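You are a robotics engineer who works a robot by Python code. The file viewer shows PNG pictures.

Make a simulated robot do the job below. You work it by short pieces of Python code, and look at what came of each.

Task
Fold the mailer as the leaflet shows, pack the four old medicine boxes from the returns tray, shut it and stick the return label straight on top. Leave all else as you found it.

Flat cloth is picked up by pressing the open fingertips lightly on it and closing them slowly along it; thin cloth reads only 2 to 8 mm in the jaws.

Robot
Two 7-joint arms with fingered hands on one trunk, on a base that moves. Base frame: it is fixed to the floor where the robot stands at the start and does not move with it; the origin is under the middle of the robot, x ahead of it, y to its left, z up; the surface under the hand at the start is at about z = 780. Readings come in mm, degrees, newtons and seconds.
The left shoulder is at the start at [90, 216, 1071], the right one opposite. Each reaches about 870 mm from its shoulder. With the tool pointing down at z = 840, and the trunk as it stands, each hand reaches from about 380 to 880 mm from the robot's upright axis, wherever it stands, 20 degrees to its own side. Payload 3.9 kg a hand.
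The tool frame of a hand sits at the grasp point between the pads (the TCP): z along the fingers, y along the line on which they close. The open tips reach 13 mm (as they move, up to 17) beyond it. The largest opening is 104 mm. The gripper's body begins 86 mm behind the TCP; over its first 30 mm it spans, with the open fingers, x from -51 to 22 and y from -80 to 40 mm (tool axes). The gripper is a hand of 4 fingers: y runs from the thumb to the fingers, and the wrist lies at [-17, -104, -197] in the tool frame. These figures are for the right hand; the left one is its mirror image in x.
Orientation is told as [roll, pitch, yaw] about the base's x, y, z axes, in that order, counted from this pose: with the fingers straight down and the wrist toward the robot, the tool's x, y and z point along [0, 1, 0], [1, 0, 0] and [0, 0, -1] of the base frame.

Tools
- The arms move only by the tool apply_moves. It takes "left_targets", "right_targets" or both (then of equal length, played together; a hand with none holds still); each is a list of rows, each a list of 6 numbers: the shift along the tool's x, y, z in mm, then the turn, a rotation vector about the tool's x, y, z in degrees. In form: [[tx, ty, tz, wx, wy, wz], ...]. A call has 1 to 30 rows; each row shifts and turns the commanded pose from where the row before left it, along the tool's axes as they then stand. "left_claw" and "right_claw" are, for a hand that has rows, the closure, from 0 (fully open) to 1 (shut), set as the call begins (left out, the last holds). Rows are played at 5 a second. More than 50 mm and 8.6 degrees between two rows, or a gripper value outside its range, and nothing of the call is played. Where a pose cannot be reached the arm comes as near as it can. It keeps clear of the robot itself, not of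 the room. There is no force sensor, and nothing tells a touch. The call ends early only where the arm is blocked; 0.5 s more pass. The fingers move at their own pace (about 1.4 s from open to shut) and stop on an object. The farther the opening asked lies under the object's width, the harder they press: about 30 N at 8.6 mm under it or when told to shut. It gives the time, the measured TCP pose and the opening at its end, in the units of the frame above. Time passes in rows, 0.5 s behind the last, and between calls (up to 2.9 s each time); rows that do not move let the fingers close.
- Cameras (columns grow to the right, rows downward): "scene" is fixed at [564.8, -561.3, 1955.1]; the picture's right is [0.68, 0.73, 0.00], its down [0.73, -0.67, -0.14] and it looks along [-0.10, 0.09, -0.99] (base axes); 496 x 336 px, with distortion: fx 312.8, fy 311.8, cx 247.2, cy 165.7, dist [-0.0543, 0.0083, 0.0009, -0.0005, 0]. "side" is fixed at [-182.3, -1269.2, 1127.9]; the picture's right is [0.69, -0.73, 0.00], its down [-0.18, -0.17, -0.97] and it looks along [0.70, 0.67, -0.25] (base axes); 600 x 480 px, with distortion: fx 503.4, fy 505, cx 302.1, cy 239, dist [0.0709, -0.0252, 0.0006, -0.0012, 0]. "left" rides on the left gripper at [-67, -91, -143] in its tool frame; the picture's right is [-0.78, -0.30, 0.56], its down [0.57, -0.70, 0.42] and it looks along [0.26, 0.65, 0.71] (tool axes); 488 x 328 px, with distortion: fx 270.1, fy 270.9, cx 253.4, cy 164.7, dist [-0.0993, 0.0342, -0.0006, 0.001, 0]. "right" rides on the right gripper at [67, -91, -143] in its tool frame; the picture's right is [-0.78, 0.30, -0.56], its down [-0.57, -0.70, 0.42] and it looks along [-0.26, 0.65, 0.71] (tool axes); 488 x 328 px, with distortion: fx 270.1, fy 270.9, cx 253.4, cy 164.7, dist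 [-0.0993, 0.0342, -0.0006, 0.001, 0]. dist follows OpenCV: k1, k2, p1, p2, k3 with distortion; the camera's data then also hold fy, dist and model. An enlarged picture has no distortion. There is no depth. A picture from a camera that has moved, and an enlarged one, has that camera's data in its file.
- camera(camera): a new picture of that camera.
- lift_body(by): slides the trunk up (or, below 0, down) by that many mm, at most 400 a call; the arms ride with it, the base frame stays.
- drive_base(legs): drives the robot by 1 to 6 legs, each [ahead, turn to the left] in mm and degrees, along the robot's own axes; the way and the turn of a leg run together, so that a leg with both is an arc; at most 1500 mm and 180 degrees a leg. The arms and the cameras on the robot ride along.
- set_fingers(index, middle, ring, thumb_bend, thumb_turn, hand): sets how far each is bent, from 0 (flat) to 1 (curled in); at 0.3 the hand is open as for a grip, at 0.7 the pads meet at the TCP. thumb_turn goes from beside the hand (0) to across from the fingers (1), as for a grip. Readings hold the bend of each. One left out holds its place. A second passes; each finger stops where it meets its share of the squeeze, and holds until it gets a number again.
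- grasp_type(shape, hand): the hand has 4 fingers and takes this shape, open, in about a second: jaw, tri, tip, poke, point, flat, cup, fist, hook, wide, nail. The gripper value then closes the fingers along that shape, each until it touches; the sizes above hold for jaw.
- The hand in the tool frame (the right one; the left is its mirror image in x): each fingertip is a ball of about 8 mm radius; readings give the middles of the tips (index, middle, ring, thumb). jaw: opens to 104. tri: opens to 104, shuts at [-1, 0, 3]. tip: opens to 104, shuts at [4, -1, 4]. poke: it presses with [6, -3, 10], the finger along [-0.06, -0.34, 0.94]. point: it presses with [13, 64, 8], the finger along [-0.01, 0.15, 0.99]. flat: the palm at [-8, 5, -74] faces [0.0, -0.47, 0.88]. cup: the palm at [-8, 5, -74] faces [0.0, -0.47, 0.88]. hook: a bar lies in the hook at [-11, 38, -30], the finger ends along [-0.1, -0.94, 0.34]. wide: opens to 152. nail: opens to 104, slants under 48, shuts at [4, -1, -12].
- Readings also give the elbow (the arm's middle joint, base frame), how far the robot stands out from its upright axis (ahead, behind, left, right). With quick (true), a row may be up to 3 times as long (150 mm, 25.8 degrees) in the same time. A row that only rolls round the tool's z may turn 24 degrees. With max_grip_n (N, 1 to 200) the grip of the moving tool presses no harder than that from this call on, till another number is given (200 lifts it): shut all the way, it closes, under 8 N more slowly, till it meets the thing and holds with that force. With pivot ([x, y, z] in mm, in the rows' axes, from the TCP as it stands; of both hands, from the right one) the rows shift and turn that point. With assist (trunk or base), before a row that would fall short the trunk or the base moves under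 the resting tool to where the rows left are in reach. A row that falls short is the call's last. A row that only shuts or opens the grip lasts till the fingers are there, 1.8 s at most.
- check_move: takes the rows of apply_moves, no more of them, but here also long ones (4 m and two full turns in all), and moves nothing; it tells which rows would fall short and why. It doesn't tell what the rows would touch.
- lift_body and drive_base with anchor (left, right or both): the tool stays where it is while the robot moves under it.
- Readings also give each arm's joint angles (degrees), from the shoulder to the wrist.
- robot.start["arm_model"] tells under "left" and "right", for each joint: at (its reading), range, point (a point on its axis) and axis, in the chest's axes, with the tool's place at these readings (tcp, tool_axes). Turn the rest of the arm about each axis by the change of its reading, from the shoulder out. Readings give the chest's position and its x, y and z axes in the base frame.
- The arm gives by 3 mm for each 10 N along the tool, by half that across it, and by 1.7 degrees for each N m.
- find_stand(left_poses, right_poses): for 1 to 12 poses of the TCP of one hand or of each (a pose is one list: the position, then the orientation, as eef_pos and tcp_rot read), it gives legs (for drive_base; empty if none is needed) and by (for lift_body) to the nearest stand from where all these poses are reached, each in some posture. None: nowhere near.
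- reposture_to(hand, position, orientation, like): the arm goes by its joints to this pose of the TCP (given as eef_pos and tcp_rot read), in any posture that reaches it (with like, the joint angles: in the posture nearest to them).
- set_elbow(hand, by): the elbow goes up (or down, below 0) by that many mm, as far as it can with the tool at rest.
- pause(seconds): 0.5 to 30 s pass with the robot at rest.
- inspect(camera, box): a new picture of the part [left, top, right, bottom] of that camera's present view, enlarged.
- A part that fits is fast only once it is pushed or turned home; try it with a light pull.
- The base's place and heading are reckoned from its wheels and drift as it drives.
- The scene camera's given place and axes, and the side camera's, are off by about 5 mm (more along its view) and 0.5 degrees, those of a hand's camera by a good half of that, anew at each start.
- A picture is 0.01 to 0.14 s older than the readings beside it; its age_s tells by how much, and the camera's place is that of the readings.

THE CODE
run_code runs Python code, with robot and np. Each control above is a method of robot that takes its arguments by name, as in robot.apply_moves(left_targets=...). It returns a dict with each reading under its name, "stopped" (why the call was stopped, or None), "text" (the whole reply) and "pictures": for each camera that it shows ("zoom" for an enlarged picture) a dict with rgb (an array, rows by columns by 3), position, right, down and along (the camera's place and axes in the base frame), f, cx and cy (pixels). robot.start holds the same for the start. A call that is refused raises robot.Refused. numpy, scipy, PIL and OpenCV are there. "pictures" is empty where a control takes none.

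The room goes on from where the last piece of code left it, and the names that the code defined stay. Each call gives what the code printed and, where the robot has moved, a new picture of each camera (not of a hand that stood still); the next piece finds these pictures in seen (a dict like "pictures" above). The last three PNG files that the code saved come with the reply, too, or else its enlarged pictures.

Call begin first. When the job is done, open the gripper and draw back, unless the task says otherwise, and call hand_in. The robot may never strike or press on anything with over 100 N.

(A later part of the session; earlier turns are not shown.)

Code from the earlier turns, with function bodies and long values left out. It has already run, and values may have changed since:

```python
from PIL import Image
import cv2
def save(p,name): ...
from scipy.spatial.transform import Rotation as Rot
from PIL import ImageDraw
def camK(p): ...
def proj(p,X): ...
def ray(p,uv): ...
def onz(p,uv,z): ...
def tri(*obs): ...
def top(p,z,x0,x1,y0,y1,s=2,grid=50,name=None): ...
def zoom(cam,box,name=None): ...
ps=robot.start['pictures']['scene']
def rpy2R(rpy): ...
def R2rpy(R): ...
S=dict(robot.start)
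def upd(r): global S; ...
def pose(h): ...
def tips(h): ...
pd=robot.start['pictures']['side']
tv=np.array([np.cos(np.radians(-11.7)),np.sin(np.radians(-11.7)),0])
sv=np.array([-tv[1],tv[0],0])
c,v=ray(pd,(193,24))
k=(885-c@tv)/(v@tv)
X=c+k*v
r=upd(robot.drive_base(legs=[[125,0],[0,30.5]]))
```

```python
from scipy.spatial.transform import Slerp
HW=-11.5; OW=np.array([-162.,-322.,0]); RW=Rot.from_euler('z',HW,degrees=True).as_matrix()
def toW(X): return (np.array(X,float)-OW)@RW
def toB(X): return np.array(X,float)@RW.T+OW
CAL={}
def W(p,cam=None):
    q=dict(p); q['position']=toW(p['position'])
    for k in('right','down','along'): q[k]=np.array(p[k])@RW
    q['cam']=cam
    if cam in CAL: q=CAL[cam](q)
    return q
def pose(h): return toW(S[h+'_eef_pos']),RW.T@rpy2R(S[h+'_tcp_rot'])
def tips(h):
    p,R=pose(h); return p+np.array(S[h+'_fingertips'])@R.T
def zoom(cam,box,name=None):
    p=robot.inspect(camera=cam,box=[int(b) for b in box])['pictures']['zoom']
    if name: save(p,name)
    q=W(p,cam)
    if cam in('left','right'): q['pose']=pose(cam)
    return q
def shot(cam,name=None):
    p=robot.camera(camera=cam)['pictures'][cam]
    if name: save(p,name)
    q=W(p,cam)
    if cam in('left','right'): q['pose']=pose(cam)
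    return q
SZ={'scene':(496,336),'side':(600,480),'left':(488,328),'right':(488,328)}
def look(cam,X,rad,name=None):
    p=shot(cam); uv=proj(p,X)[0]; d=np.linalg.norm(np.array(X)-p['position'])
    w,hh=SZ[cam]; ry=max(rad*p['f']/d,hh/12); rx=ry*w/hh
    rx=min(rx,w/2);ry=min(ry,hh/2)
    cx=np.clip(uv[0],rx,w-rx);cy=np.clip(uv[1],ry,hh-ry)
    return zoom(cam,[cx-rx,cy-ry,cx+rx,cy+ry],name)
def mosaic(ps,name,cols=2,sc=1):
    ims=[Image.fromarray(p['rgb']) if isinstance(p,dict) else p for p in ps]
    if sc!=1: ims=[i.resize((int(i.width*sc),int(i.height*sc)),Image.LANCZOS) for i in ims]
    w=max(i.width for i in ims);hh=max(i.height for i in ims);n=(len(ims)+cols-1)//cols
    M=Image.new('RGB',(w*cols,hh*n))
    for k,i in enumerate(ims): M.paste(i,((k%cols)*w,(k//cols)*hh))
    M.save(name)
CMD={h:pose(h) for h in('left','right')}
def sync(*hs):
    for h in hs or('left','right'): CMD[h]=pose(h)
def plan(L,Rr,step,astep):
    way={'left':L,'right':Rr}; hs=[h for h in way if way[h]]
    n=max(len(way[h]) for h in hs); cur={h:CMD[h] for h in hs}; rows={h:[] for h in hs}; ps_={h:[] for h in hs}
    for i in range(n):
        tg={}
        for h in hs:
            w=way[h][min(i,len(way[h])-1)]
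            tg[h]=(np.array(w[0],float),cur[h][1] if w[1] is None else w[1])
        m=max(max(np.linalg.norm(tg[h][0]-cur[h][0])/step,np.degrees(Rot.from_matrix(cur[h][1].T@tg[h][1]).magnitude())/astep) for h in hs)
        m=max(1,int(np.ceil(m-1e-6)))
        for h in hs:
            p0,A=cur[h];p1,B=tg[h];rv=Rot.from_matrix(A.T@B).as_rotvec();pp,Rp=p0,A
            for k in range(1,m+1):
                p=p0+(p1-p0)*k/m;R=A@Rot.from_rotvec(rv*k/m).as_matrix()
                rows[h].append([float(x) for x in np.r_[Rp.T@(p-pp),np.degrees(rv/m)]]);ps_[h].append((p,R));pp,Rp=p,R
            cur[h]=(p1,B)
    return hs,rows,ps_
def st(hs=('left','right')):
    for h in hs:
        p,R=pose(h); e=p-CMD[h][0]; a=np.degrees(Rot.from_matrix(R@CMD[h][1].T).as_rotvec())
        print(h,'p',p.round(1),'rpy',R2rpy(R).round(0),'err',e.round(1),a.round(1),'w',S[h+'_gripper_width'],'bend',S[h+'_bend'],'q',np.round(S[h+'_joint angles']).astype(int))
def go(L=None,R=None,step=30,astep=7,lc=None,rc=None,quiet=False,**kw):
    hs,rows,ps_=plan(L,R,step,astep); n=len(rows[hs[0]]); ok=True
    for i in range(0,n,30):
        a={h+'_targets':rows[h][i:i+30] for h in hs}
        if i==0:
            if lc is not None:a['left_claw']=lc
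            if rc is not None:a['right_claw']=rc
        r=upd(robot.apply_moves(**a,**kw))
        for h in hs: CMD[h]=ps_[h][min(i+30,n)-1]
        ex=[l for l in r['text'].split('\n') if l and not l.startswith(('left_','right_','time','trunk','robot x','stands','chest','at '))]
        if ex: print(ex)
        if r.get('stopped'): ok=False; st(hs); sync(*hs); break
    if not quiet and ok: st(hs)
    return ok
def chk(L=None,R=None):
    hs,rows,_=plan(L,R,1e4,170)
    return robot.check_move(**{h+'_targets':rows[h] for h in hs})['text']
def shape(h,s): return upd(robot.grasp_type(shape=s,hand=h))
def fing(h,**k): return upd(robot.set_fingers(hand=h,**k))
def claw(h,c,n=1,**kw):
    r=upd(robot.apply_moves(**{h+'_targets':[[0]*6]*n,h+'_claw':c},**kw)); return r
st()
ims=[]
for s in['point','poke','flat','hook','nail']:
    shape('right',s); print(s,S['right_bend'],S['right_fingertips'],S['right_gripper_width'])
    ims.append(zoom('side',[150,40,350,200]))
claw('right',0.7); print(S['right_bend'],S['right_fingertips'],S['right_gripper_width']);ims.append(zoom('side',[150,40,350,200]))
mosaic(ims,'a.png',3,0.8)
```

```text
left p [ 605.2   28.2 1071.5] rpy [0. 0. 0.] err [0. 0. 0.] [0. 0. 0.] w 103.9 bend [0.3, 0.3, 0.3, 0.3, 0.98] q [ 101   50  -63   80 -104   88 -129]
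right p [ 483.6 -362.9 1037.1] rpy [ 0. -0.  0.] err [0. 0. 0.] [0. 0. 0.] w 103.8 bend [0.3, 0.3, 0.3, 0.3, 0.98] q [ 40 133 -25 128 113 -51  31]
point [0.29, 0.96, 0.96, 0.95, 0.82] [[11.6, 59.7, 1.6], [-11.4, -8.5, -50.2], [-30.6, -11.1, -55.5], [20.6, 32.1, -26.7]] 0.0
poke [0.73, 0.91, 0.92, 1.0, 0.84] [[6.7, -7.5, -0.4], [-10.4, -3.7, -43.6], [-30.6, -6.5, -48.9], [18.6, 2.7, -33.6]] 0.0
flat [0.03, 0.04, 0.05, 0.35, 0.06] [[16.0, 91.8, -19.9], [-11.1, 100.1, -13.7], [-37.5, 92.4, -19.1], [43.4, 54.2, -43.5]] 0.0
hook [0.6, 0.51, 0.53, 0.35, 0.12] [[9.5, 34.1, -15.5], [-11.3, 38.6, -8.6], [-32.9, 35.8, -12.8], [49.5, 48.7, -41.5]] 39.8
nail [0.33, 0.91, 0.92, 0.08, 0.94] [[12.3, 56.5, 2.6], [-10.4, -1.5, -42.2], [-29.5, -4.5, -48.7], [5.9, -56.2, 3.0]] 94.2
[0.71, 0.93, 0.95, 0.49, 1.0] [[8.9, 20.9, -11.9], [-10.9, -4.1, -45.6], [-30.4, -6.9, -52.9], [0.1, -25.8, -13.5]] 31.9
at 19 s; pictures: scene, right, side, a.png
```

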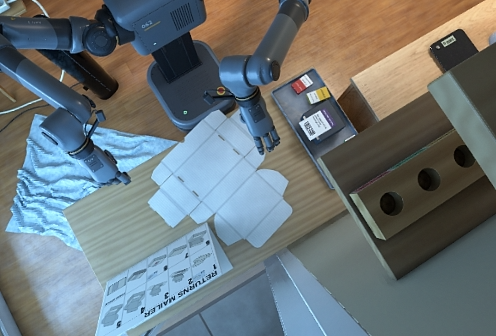

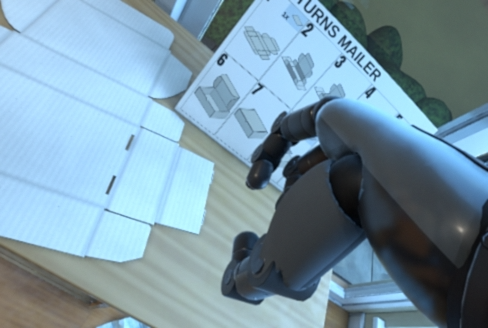

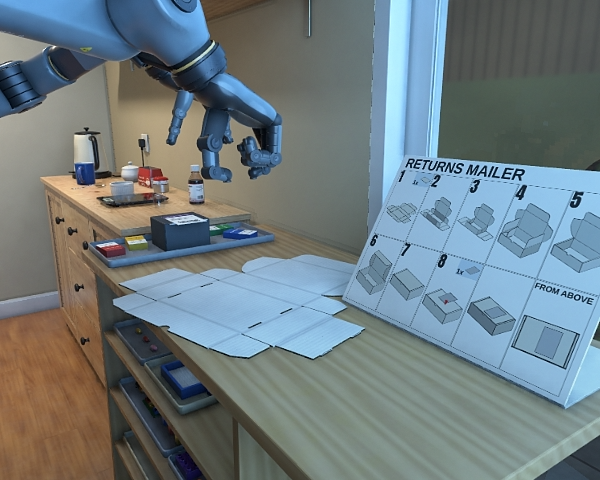

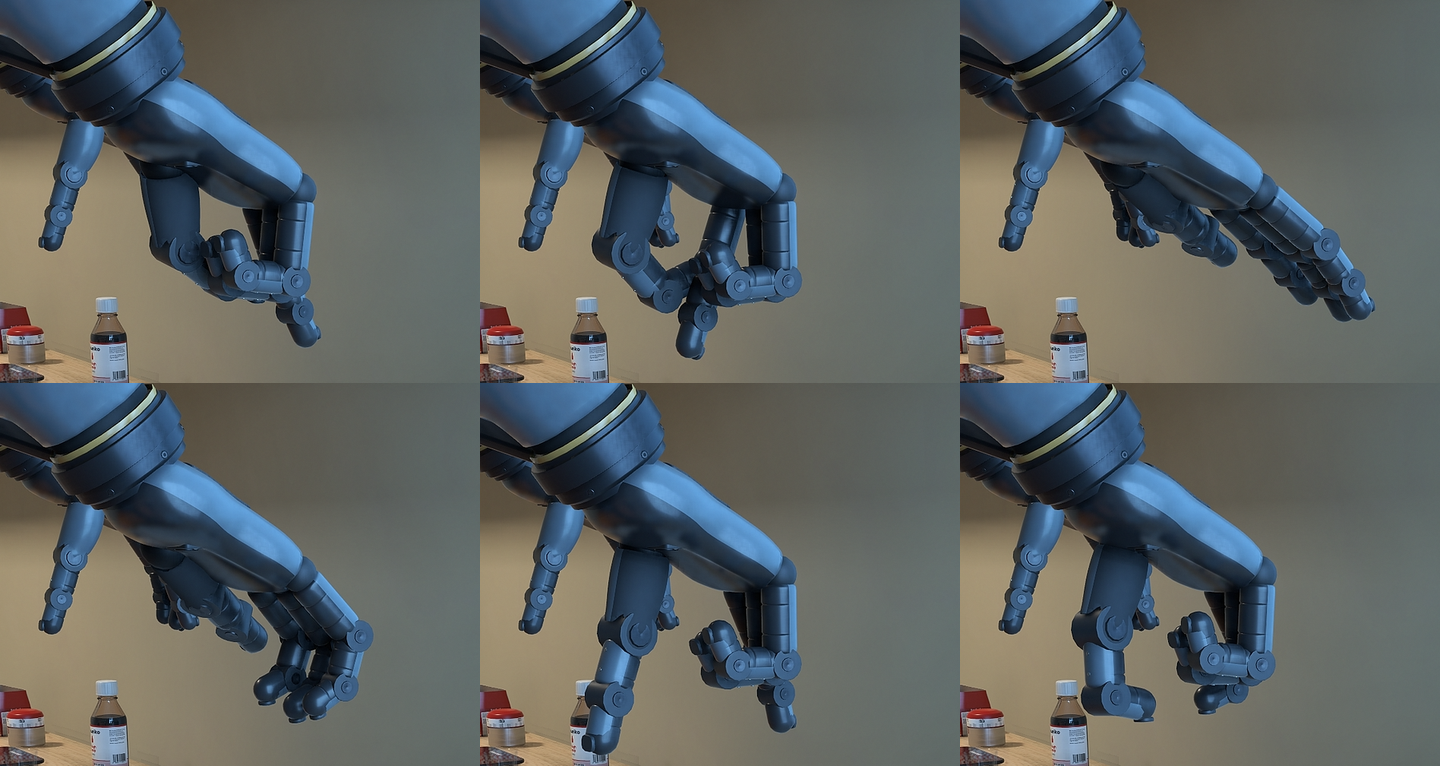

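```python
sd=shot('side'); print(sd['position'],sd['along'])
P=np.array([420,-480,960.]); d=P-sd['position']; yaw=np.degrees(np.arctan2(d[1],d[0]))-90; print(yaw)
go(R=[(P,rpy2R([0,0,yaw]))])
ims=[]; NAILP={}
for c in [0.5,0.7,0.85,1.0]:
    claw('right',c); claw('right',c); print(c,S['right_bend'],S['right_fingertips'],S['right_gripper_width'])
    p=look('side',P+[0,0,25],55); NAILP[c]=(p,pose('right'),np.array(S['right_fingertips']))
    im=Image.fromarray(p['rgb']); dr=ImageDraw.Draw(im)
    for u in proj(p,tips('right')): dr.ellipse([u[0]-2,u[1]-2,u[0]+2,u[1]+2],fill='red')
    ims.append(im)
mosaic(ims,'a.png',2)
```

```text
[ 168.94883598 -932.23184929 1127.9       ] [ 0.55620263  0.79382525 -0.246     ]
-29.036326897012692
["right joints allow a turn about the tool's z of: [80.0, -160.0]"]
right p [ 421.2 -479.2  959.6] rpy [  0.   0. -29.] err [ 1.2  0.8 -0.4] [ 0.2 -0.   0. ] w 31.9 bend [0.7, 0.93, 0.95, 0.5, 1.0] q [ 55 143 -61 138  88 -46  58]
0.5 [0.57, 0.93, 0.95, 0.4, 1.0] [[10.2, 33.3, -8.7], [-10.9, -4.1, -45.6], [-30.4, -6.9, -52.9], [-0.3, -35.4, -10.1]] 52.3
0.7 [0.7, 0.93, 0.95, 0.5, 1.0] [[8.8, 21.8, -11.2], [-10.9, -4.1, -45.6], [-30.4, -6.9, -52.9], [1.0, -24.2, -13.3]] 31.3
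0.85 [0.73, 0.93, 0.95, 0.5, 1.0] [[8.2, 15.6, -11.1], [-11.6, -4.1, -44.6], [-30.4, -6.9, -52.9], [0.6, -17.3, -12.9]] 15.3
1.0 [0.77, 0.98, 0.99, 0.58, 1.0] [[7.6, 0.5, -14.0], [-11.2, -3.8, -52.7], [-29.4, -6.0, -59.6], [-1.7, -3.5, -15.9]] 0.0
at 28 s; pictures: scene, right, side, a.png
```

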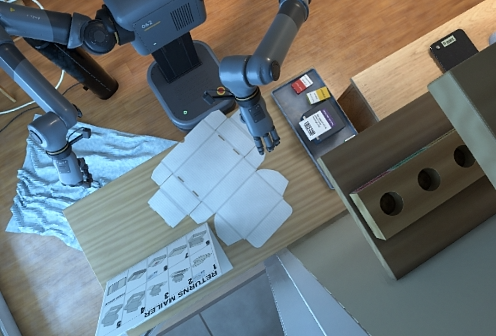

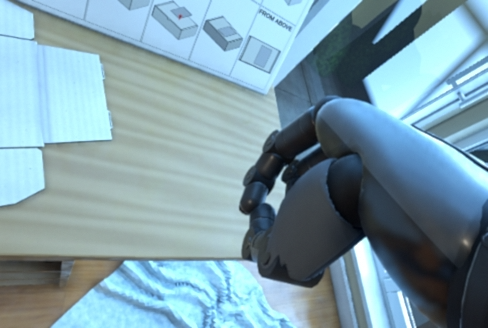

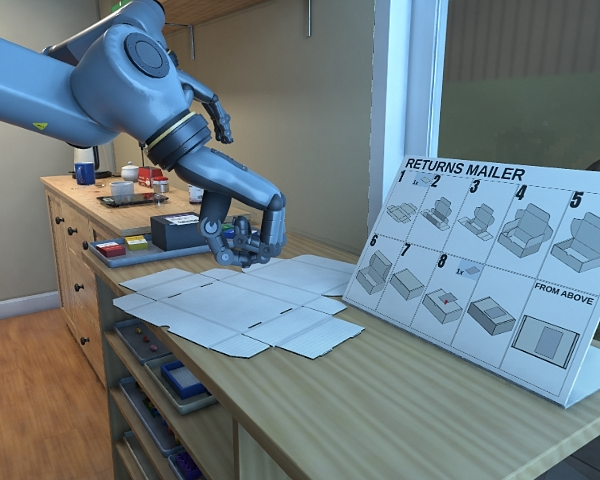

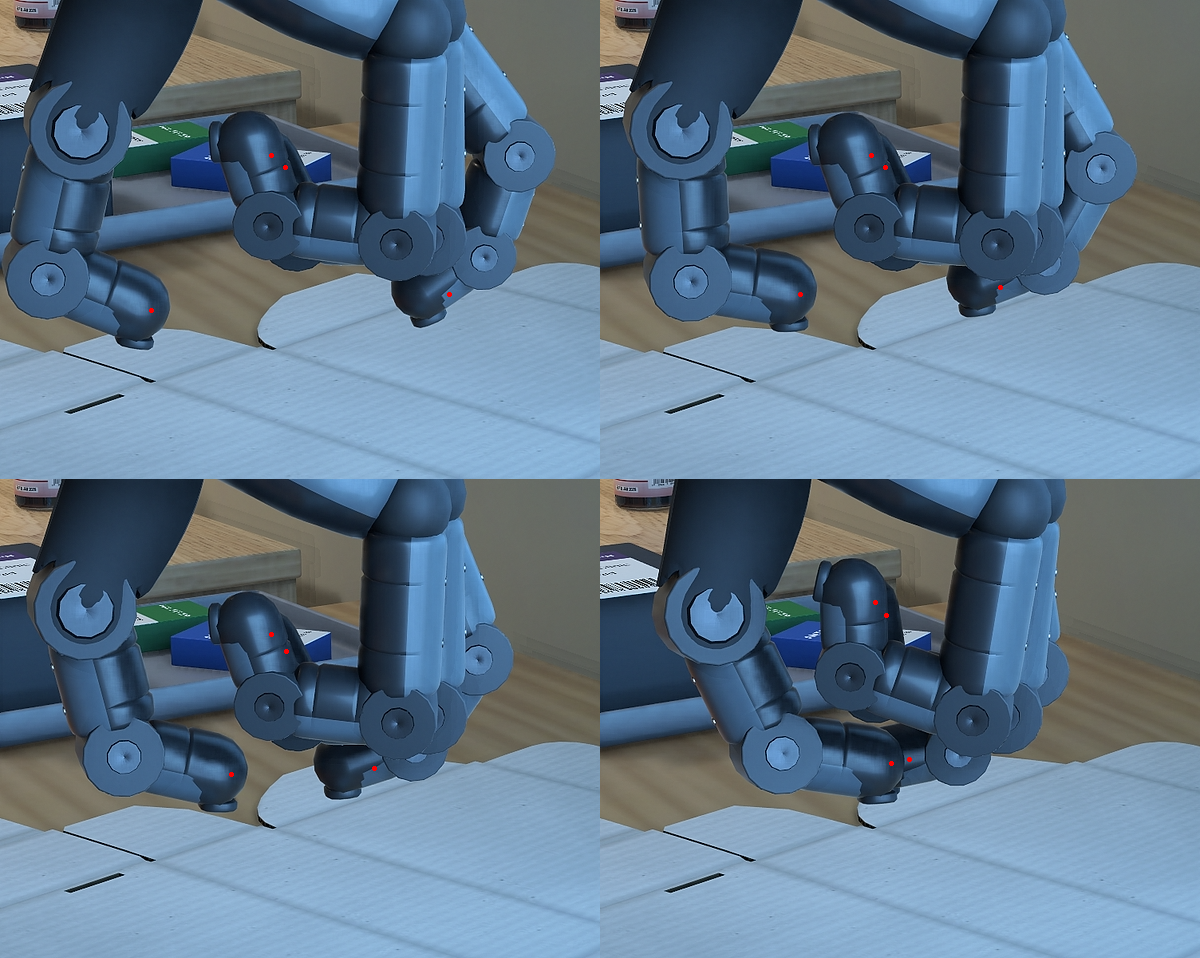

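```python
claw('right',0); shape('right','jaw'); sync()
go(R=[([450,-400,1060],rpy2R([0,0,0]))])
a=zoom('side',[270,300,370,380]); b=zoom('side',[190,300,290,380]); c=zoom('side',[105,255,205,335]); d=zoom('side',[260,240,360,320])
mosaic([a,b,c,d],'a.png',2)
```

```text
["right joints allow a turn about the tool's z of: [70.0, -110.0]"]
right p [ 448.7 -399.6 1059.3] rpy [0. 0. 0.] err [-1.3  0.4 -0.7] [-0.   0.4  0.2] w 94.5 bend [0.31, 0.3, 0.3, 0.35, 0.98] q [ 68 133 -48 129 113 -61  24]
at 39 s; pictures: scene, right, side, a.png
```

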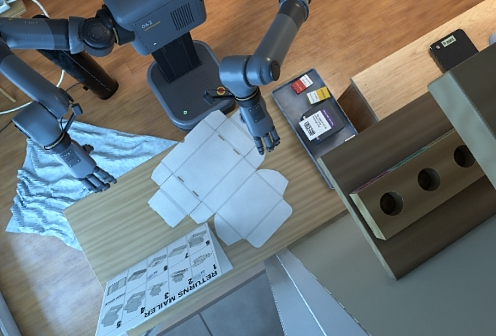

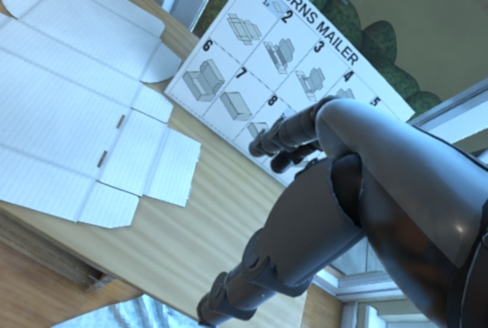

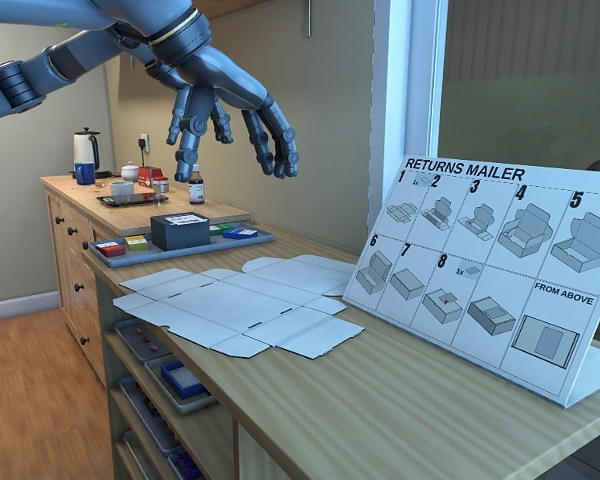

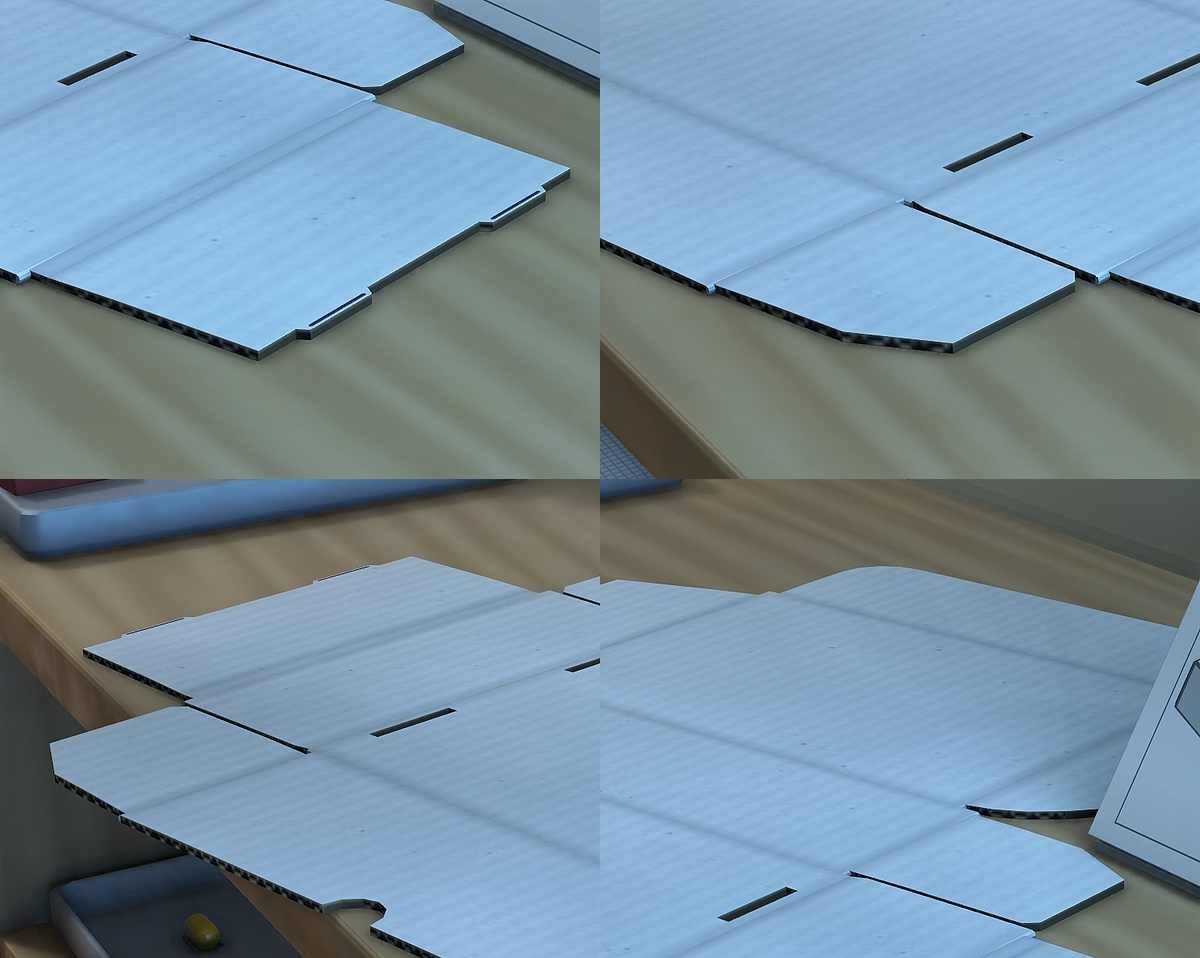

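```python
from scipy.optimize import least_squares
AM=robot.start['arm_model']
def chest():
    return toW(S['chest position']),RW.T@np.array(S['chest axes']).T
def rodr(a,t):
    K=np.array([[0,-a[2],a[1]],[a[2],0,-a[0]],[-a[1],a[0],0]]); return np.eye(3)+np.sin(t)*K+(1-np.cos(t))*K@K
AMN={h:dict(at=np.array(m['at']),pt=np.array(m['point']),ax=np.array([np.array(a)/np.linalg.norm(a) for a in m['axis']]),tcp=np.array(m['tcp']),T=np.array(m['tool_axes']).T,rng=np.array(m['range'])) for h,m in AM.items()}
def fk(h,q,dz=0,full=False,ch=None):
    m=AMN[h]; c,R=ch or chest(); t=c+[0,0,dz]; pts=[];axs=[]
    for i in range(7):
        pts.append(R@m['pt'][i]+t);axs.append(R@m['ax'][i])
        Ri=rodr(m['ax'][i],np.radians(q[i]-m['at'][i])); t=t+R@(m['pt'][i]-Ri@m['pt'][i]); R=R@Ri
    o=(R@m['tcp']+t,R@m['T'])
    return o+(np.array(pts),np.array(axs)) if full else o
def ik(h,p,R,q0,dz=0,ch=None,it=60,center=0.05):
    m=AMN[h]; q=np.array(q0,float); lo,hi=m['rng'].T; mid=(lo+hi)/2; half=(hi-lo)/2; ch=ch or chest()
    for k in range(it):
        P,Rr,pts,axs=fk(h,q,dz,True,ch)
        e=np.r_[(p-P)/300,Rot.from_matrix(R@Rr.T).as_rotvec()]
        J=np.r_[np.cross(axs,P-pts).T/300,axs.T]
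        Ji=J.T@np.linalg.inv(J@J.T+1e-3*np.eye(6))
        g=-((q-mid)/half)**5*center*10*(k<it-10)
        dq=Ji@e+(np.eye(7)-Ji@J)@g
        s=np.abs(dq).max()
        if s>0.3:dq*=0.3/s
        q=np.clip(q+np.degrees(dq),lo+1,hi-1)
    P,Rr,pts,_=fk(h,q,dz,True,ch)
    return q,np.linalg.norm(P-p)+3*np.degrees(Rot.from_matrix(R@Rr.T).magnitude()),np.minimum(q-lo,hi-q).min(),pts[3]
for h in('left','right'): print(fk(h,S[h+'_joint angles'])[0],pose(h)[0])
rng=np.random.default_rng(0)
def iks(h,p,R,n=12,dz=0,ch=None):
    m=AMN[h];out=[]
    for i in range(n):
        q,e,mg,el=ik(h,np.array(p,float),R,rng.uniform(*m['rng'].T)*0.8 if i else S[h+'_joint angles'],dz,ch)
        if e<2 and not any(np.abs(q-o[0]).max()<15 for o in out): out.append((q,mg,el))
    return sorted(out,key=lambda o:-o[1])
for dz in(0,150):
  for h,p,rpy in[('right',[560,-100,800],[0,0,0]),('right',[560,-100,800],[0,0,70]),('left',[560,0,800],[0,0,-70]),('right',[400,-60,790],[0,-50,40])]:
    print(dz,h,p,rpy)
    for q,mg,el in iks(h,p,rpy2R(rpy),dz=dz)[:4]: print('   ',q.round(),round(mg),el.round())
```

```text
[ 604.16572762   28.73295781 1072.65041656] [ 604.85010547   28.05084516 1071.7       ]
[ 448.34326263 -399.28775332 1060.48015154] [ 448.66887012 -399.57132653 1059.3       ]
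0 right [560, -100, 800] [0, 0, 0]
    [  88.   65.  -89.  108. -119.   60. -106.] 36 [ 308. -402. 1116.]
    [ 28.  30. -35. 118.  15. -95.  50.] 20 [ 237. -336.  834.]
    [ 60.  62. -71. 124.  39. -75.  82.] 20 [ 288. -425. 1011.]
0 right [560, -100, 800] [0, 0, 70]
    [ 81.  68. -94.  91. -52.  40. 129.] 43 [ 293. -423. 1092.]
    [ 66.  66. -74.  90. -66.  48. 135.] 37 [ 287. -430. 1044.]
    [ 40.  51. -35. 110.  78. -71. -19.] 34 [ 263. -411.  926.]
    [ 52.  62. -52. 111.  89. -57. -17.] 33 [ 273. -434.  996.]
0 left [560, 0, 800] [0, 0, -70]
    [ 54.  44. -52. 106.  74. -63.  -7.] 38 [311. 369. 952.]
    [ 67.  52. -67. 107.  83. -51.  -4.] 37 [ 324.  382. 1017.]
    [ 100.   51. -116.   89.  -34.   27.  129.] 31 [ 339.  342. 1143.]
    [ 55.  42. -47.  84. -96.  64. 150.] 22 [317. 359. 950.]
0 right [400, -60, 790] [0, -50, 40]
    [-36.  18. -16. 128. -86.  27.  94.] 16 [ -88. -294.  810.]
    [ 24.  82. -75. 131. -87. -39. 142.] 13 [ 147. -499.  996.]
    [ -21.   58.  -17.  136. -154.    0. -164.] 8 [  10. -461.  892.]
150 right [560, -100, 800] [0, 0, 0]
    [ 13.  18. -35. 103.  -2. -74.  43.] 41 [ 162. -291.  930.]
    [ 35.  46. -65. 107.  15. -68.  75.] 37 [ 246. -393. 1034.]
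    [  78.   52.  -98.   97. -137.   51.  -93.] 27 [ 338. -368. 1200.]
150 right [560, -100, 800] [0, 0, 70]
    [ 56.  55. -80.  78. -64.  36. 122.] 50 [ 295. -406. 1126.]
    [ 25.  32. -30.  97.  61. -69. -35.] 46 [ 220. -351.  981.]
    [ 42.  52. -59.  99.  79. -47. -26.] 45 [ 265. -410. 1077.]
    [  73.   56. -107.   81.  -35.   24.  107.] 40 [ 320. -392. 1183.]
150 left [560, 0, 800] [0, 0, -70]
    [ 41.  34. -55.  93.  63. -54. -17.] 51 [ 280.  339. 1026.]
    [ 61.  43. -81.  95.  76. -35.  -8.] 49 [ 325.  357. 1115.]
    [  73.   42. -100.   74.  -54.   25.  129.] 43 [ 347.  337. 1158.]
    [  81.   41. -113.   77.  -34.   19.  118.] 34 [ 356.  325. 1187.]
150 right [400, -60, 790] [0, -50, 40]
    [-31.  21. -29. 105. -37.  24.  37.] 35 [ -68. -303.  952.]
    [-28.  30. -36. 111.  -7.  17.  14.] 33 [ -50. -347.  962.]
    [-25.  36. -40. 115.  15.  14.  -5.] 29 [ -37. -371.  970.]
    [-34.  18. -17. 122. 100. -26. -94.] 22 [ -79. -292.  954.]
at 39 s; pictures: none, as the robot has not moved
```

```python
r=upd(robot.lift_body(by=130)); sync(); st()
def repost(h,p,R,like=None):
    r=upd(robot.reposture_to(hand=h,position=[float(x) for x in toB(p)],orientation=[float(x) for x in R2rpy(RW@R)],**({'like':[float(x) for x in like]} if like is not None else {})))
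    CMD[h]=(np.array(p,float),R); st([h])
PL=np.array([540,170,1060.]);RL=rpy2R([0,0,-30])
for o in iks('left',PL,RL): print(o[0].round(),o[1],o[2].round())
PR=np.array([500,-250,1060.]);RR=rpy2R([0,0,30])
for o in iks('right',PR,RR): print(o[0].round(),o[1],o[2].round())
```

```text
left p [ 604.8   28.3 1200.5] rpy [0. 0. 1.] err [0. 0. 0.] [0. 0. 0.] w 103.9 bend [0.3, 0.3, 0.3, 0.3, 0.98] q [ 101   50  -63   80 -104   88 -129]
right p [ 448.8 -399.9 1188.3] rpy [0. 0. 0.] err [0. 0. 0.] [0. 0. 0.] w 94.5 bend [0.31, 0.3, 0.3, 0.35, 0.98] q [ 69 133 -49 129 113 -61  24]
[ 49.  77. -35. 128.  75. -69.  32.] 15.68669530593155 [ 218.  481. 1173.]
[ 62.  85. -51. 129.  79. -60.  34.] 14.774005133350812 [ 208.  483. 1222.]
[  34.   38.  -10.  125.   52. -101.   18.] 14.003350592863612 [ 254.  382. 1010.]
[  68.   84.  -56.  108.  -87.   58. -169.] 3.3502133282651982 [ 216.  478. 1232.]
[ 15.  90.  -2. 133.  87. -63.  20.] 11.345516600382552 [ 128. -506. 1189.]
[ 44. 108. -36. 135.  96. -48.  20.] 9.45874833564929 [ 113. -493. 1275.]
[ 70. 109. -64. 136.  96. -47.  20.] 8.217872311649074 [ 112. -491. 1282.]
[ -6. 139.  -8. 116. -21.  26. 142.] 7.910334655636973 [ 114. -414. 1389.]
[136. -19. 131. 114. -74. -85. -94.] 3.9035905081047098 [ 269.  -15. 1321.]
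at 43 s; pictures: scene, right, left, side
```

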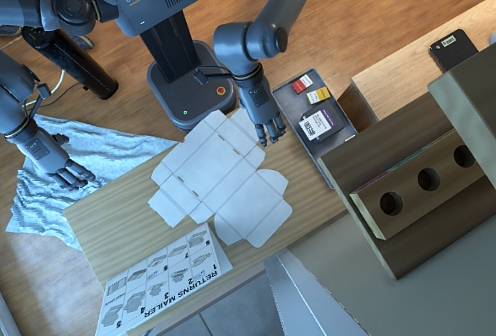

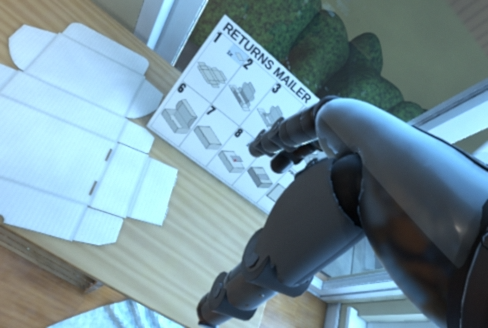

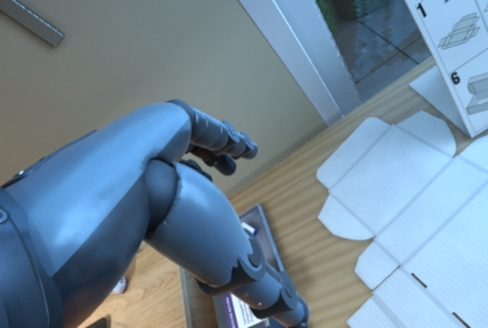

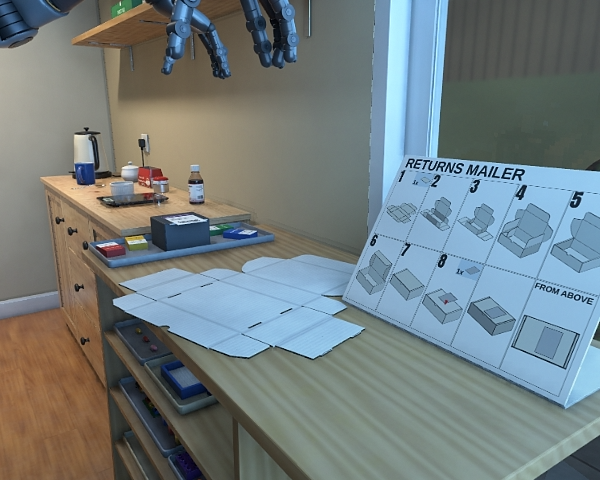

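```python
go(L=[([540,100,1080],rpy2R([0,0,0]))])
q0=np.array(S['left_joint angles']);q1=np.array([49,77,-35,128,75,-69,32.])
for a in np.linspace(0,1,9): 
    P,R,pts,_=fk('left',q0+(q1-q0)*a,full=True); print(P.round(),pts[5].round())
```

```text
["left joints allow a turn about the tool's z of: [40.0, -320.0]"]
left p [ 538.7  100.2 1080.9] rpy [ 0. -0. -0.] err [-1.3  0.2  0.9] [-0.  -0.2 -0.1] w 103.9 bend [0.3, 0.3, 0.3, 0.3, 0.98] q [  86   70  -64  110 -107   79 -119]
[ 538.  103. 1082.] [ 433.  120. 1278.]
[ 478.   -6. 1121.] [ 417.  125. 1292.]
[ 446.  -65. 1220.] [ 410.  137. 1307.]
[ 469.  -61. 1326.] [ 412.  154. 1320.]
[ 537.   -8. 1382.] [ 420.  174. 1326.]
[ 610.   64. 1359.] [ 433.  195. 1323.]
[ 647.  124. 1271.] [ 446.  214. 1310.]
[ 623.  159. 1157.] [ 455.  228. 1288.]
[ 542.  172. 1063.] [ 458.  238. 1260.]
at 47 s; pictures: scene, left, side
```

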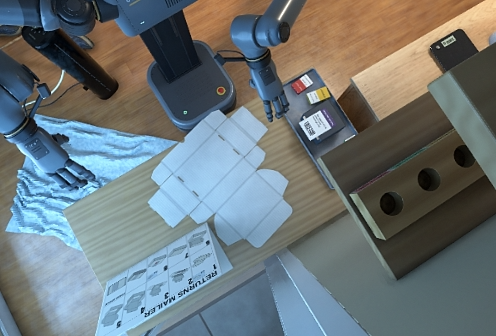

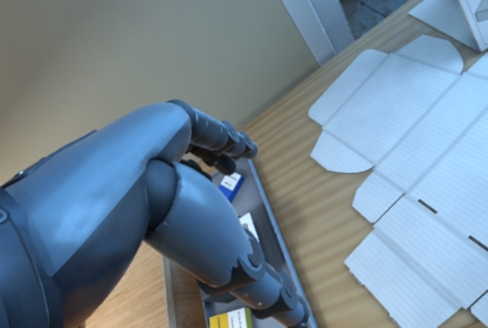

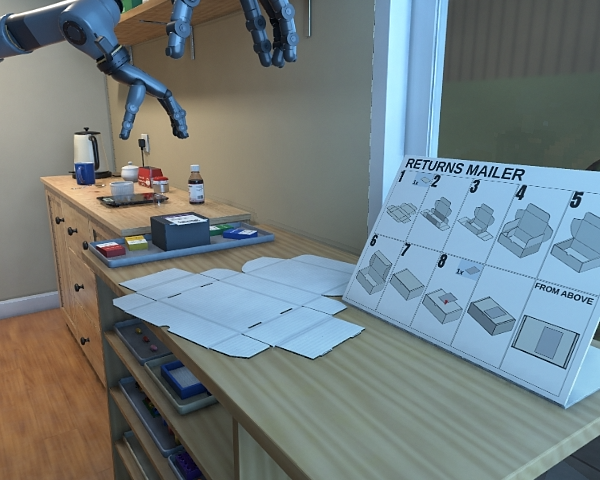

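```python
try: repost('left',PL,RL,q1)
except robot.Refused as e: print(e)
```

```text
left p [ 541.7  170.3 1059.7] rpy [  0.  -0. -30.] err [ 1.7  0.3 -0.3] [-0.1 -0.2  0.1] w 104.0 bend [0.3, 0.3, 0.3, 0.3, 0.98] q [ 50  78 -36 128  76 -68  32]
at 54 s; pictures: scene, left, side
```

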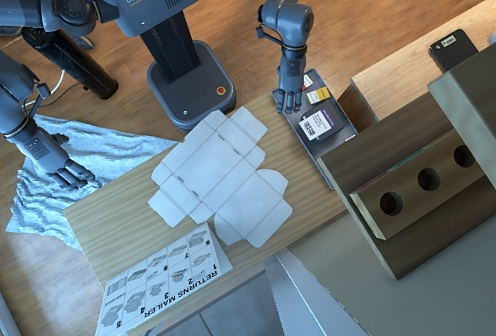

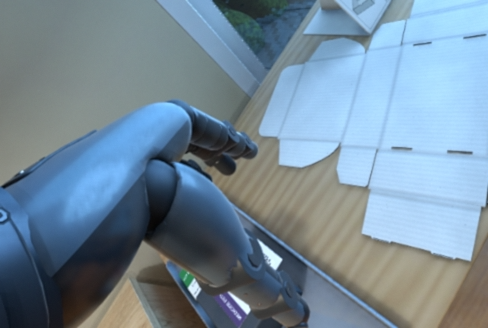

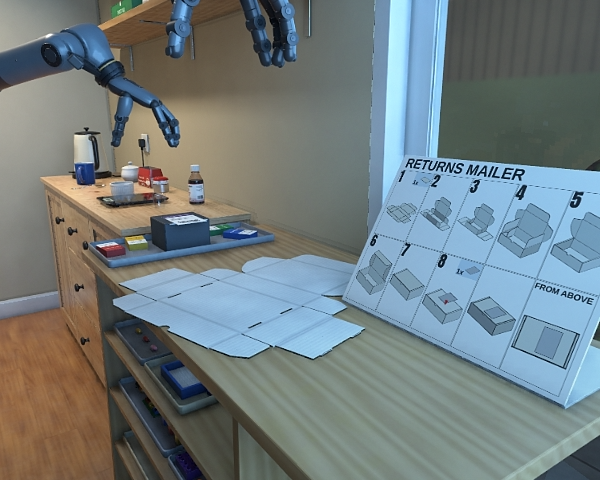

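```python
V=[]
V.append(zoom('scene',[135,95,305,255])); V.append(zoom('side',[100,230,380,380]))
V.append(shot('left'))
for p,rpy in [([560,80,960],[0,0,-15]),([540,60,980],[0,15,-50]),([600,40,1000],[-15,20,0])]:
    go(L=[(p,rpy2R(rpy))],step=45); V.append(shot('left'))
go(L=[([540,220,1040],rpy2R([0,0,-20]))],step=45)
for p,rpy in [([500,-400,1020],[0,0,20]),([500,-330,950],[0,5,10]),([520,-270,980],[0,15,55]),([580,-250,1000],[15,20,10])]:
    go(R=[(p,rpy2R(rpy))],step=45); V.append(shot('right'))
go(R=[([500,-400,1020],rpy2R([0,0,20]))],step=45)
ims=[top(v,783,380,920,-420,160,0.8,50) for v in V]
mosaic(ims,'a.png',4)
```

```text
["left joints allow a turn about the tool's z of: [220.0, -110.0]"]
left p [562.8  80.  959.4] rpy [  0.   0. -15.] err [ 2.8  0.  -0.6] [0.3 0.1 0.1] w 104.0 bend [0.3, 0.3, 0.3, 0.3, 0.98] q [ 52  56 -56 122  43 -76  60]
["left joints allow a turn about the tool's z of: [110.0, -180.0]"]
left p [540.7  59.6 980.2] rpy [  0.  15. -50.] err [ 0.7 -0.4  0.2] [-0.1 -0.2 -0.2] w 104.0 bend [0.3, 0.3, 0.3, 0.3, 0.98] q [ 64  52 -54 112  76 -79  19]
["left joints allow a turn about the tool's z of: [120.0, -100.0]"]
left p [601.2  42.  999.8] rpy [-15.  20.   0.] err [ 1.2  2.  -0.2] [ 0.1  0.2 -0. ] w 104.0 bend [0.3, 0.3, 0.3, 0.3, 0.98] q [ 66  46 -52 100  70 -83  70]
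["left joints allow a turn about the tool's z of: [200.0, -130.0]"]
left p [ 539.6  221.6 1041. ] rpy [ -0.   0. -20.] err [-0.4  1.6  1. ] [-0.1  0.1  0. ] w 104.0 bend [0.3, 0.3, 0.3, 0.3, 0.98] q [ 45  87 -36 130  74 -63  39]
["right joints allow a turn about the tool's z of: [150.0, -180.0]"]
right p [ 503.7 -399.5 1020.7] rpy [-0. -0. 20.] err [3.7 0.5 0.7] [-0.1 -0.5 -0.2] w 94.5 bend [0.31, 0.3, 0.3, 0.35, 0.98] q [ 57 119 -64 125 106 -38   2]
["right joints allow a turn about the tool's z of: [130.0, -200.0]"]
right p [ 501.3 -330.4  949.1] rpy [-0.  4. 10.] err [ 1.3 -0.4 -0.9] [ 0.  -0.6 -0.1] w 94.5 bend [0.31, 0.3, 0.3, 0.35, 0.98] q [ 49 108 -64 133  70 -40  44]
["right joints allow a turn about the tool's z of: [170.0, -160.0]"]
right p [ 522.4 -269.7  979.1] rpy [-0. 15. 55.] err [ 2.4  0.3 -0.9] [-0.1 -0.4  0.2] w 94.5 bend [0.31, 0.3, 0.3, 0.35, 0.98] q [ 64  90 -61 118 103 -64 -14]
["right joints allow a turn about the tool's z of: [130.0, -100.0]"]
right p [ 581.4 -249.2 1002. ] rpy [15. 20. 10.] err [1.4 0.8 2. ] [-0.1 -0.1 -0.5] w 94.5 bend [0.31, 0.3, 0.3, 0.35, 0.98] q [ 69  81 -64 105  98 -67  36]
["right joints allow a turn about the tool's z of: [150.0, -180.0]"]
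right p [ 499.3 -399.1 1020.5] rpy [-0. -0. 20.] err [-0.7  0.9  0.5] [-0.1 -0.4 -0.2] w 94.5 bend [0.31, 0.3, 0.3, 0.35, 0.98] q [ 56 120 -63 126 107 -37   2]
at 73 s; pictures: scene, right, left, side, a.png
```

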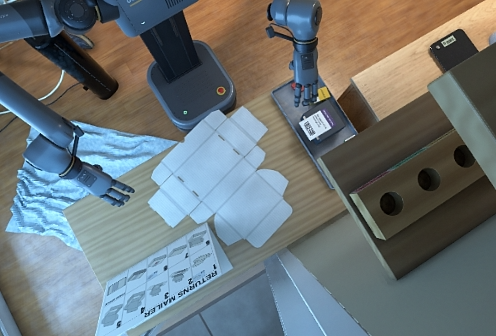

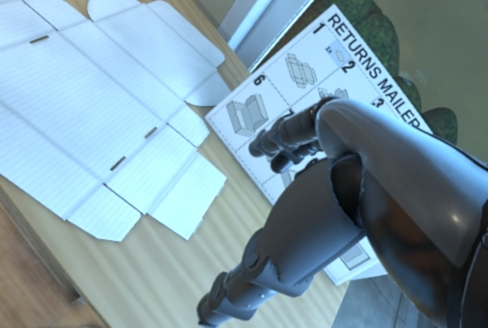

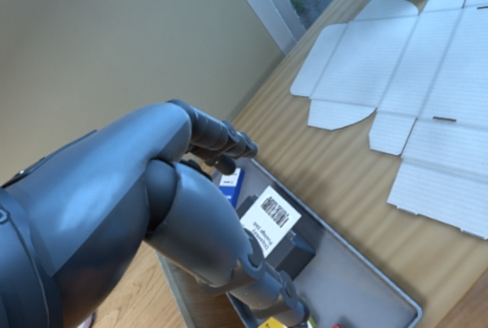

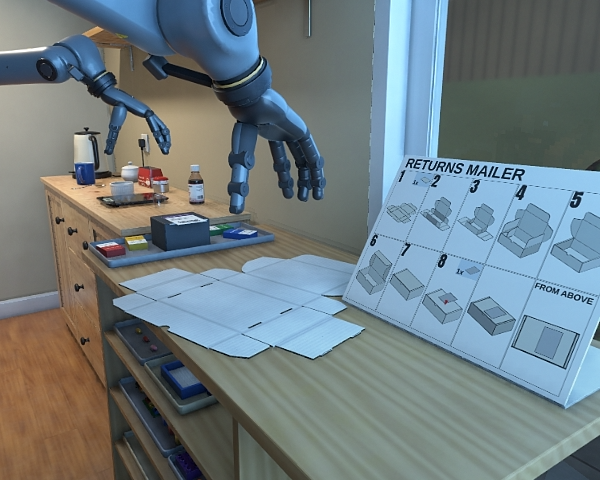

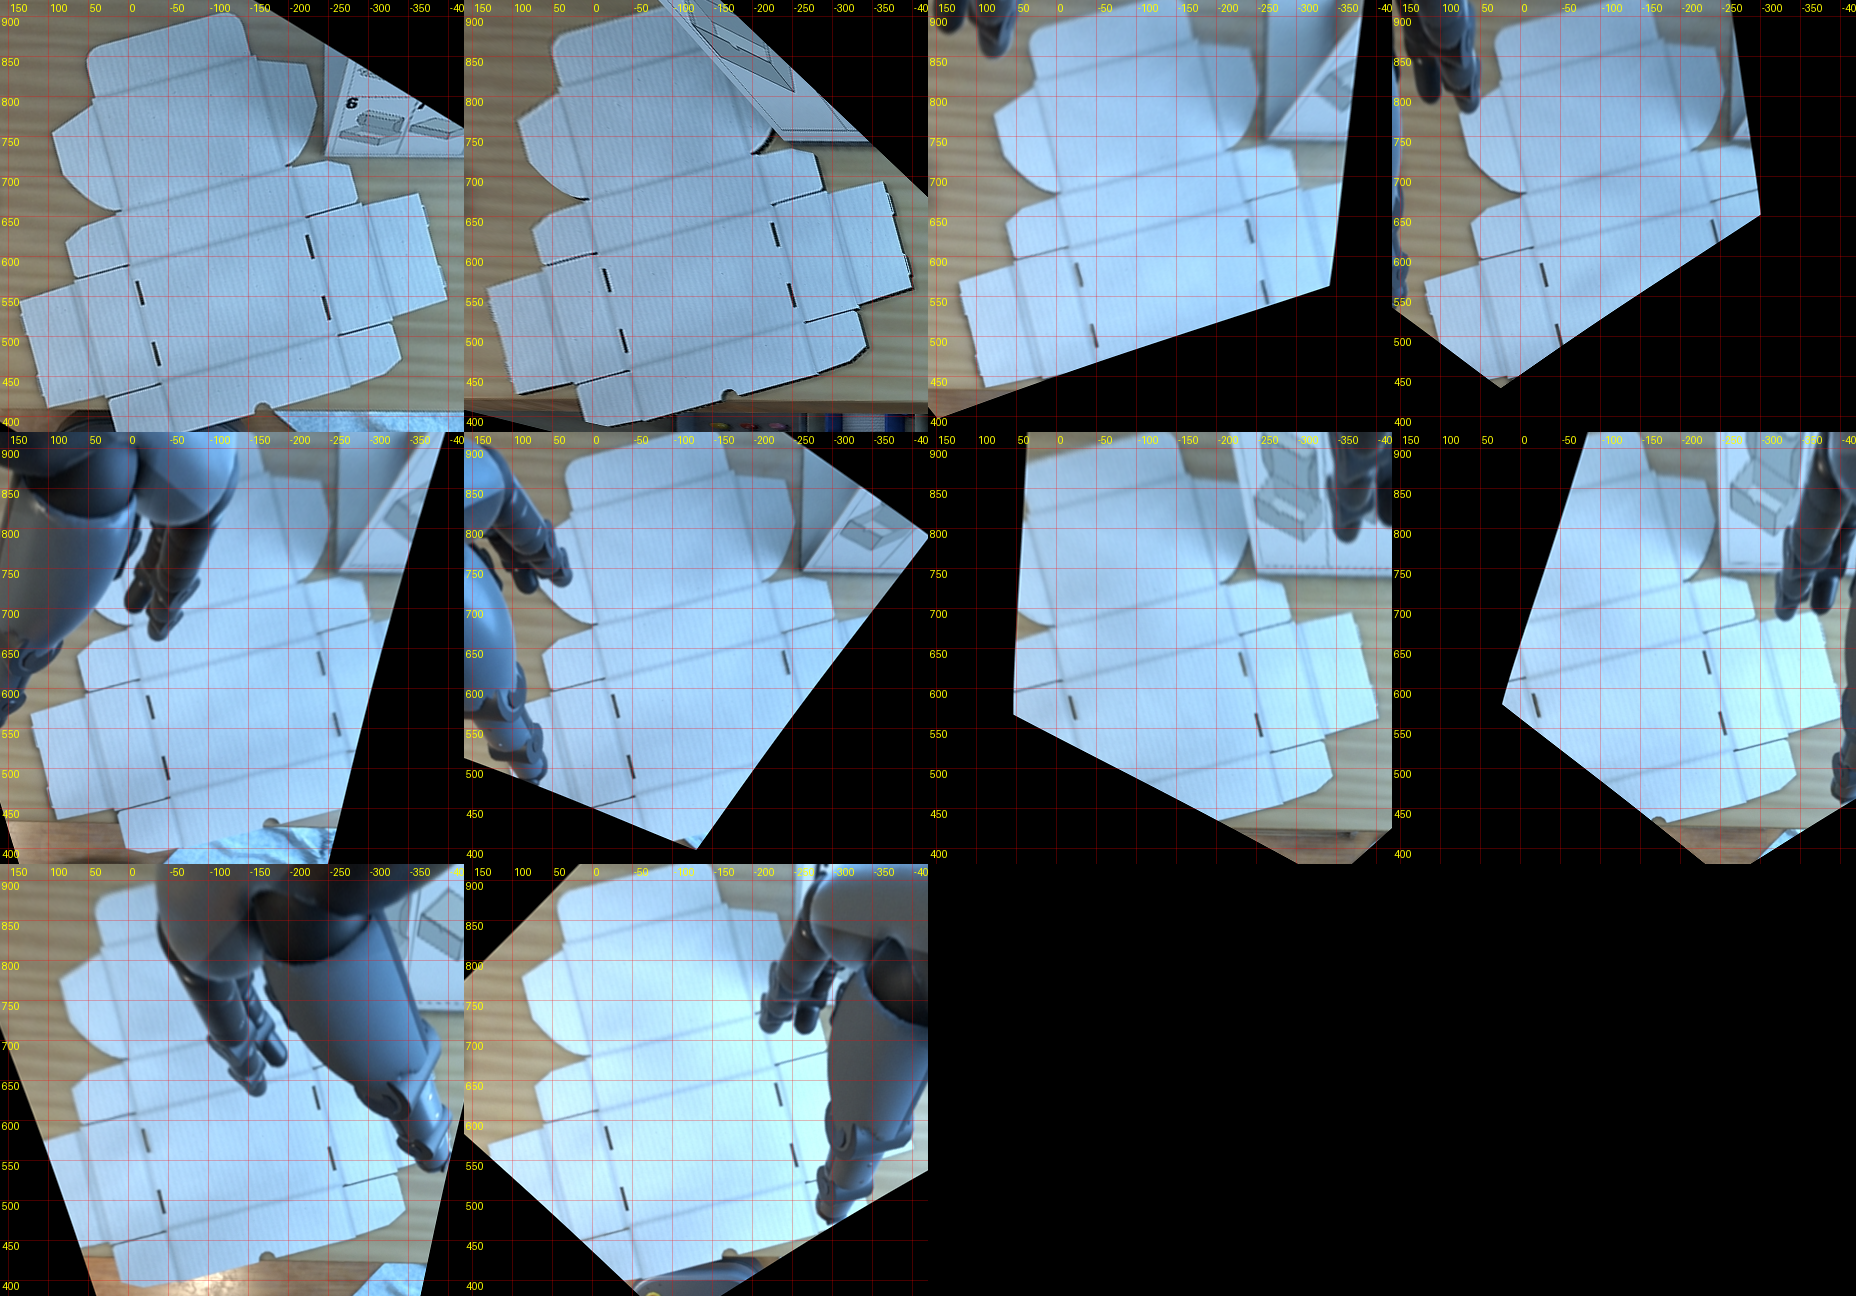

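```python
def rect(p,O,ex,ey,a0,a1,b0,b1,s=2,grid=0):
    # image up = ex (a), image left = ey (b)
    H=int((a1-a0)*s);Wd=int((b1-b0)*s); vv,uu=np.mgrid[0:H,0:Wd]
    X=np.array(O)+np.outer((a1-vv/s).ravel(),ex)+np.outer((b1-uu/s).ravel(),ey)
    m=proj(p,X).astype(np.float32).reshape(H,Wd,2)
    im=cv2.remap(p['rgb'],m[...,0],m[...,1],cv2.INTER_CUBIC)
    if grid:
        im=Image.fromarray(im);d=ImageDraw.Draw(im,'RGBA')
        for x in range(int(np.ceil(a0/grid)*grid),int(a1)+1,grid):
            d.line([0,(a1-x)*s,Wd,(a1-x)*s],fill=(255,0,0,60)); d.text((2,(a1-x)*s),str(x),fill=(255,255,0,255))
        for y in range(int(np.ceil(b0/grid)*grid),int(b1)+1,grid):
            d.line([(b1-y)*s,0,(b1-y)*s,H],fill=(255,0,0,60)); d.text(((b1-y)*s+2,2),str(y),fill=(255,255,0,255))
    return im
def Rz(a): return Rot.from_euler('z',a,degrees=True).as_matrix()
def Ry(a): return Rot.from_euler('y',a,degrees=True).as_matrix()
def Rx(a): return Rot.from_euler('x',a,degrees=True).as_matrix()
B0=np.array([545,-133.5,783.]);A0=Rz(14.9)
rect(V[0],B0,A0[:,0],A0[:,1],-160,370,-270,270,2.6,20).save('a.png')
```

```text
at 73 s; pictures: a.png
```

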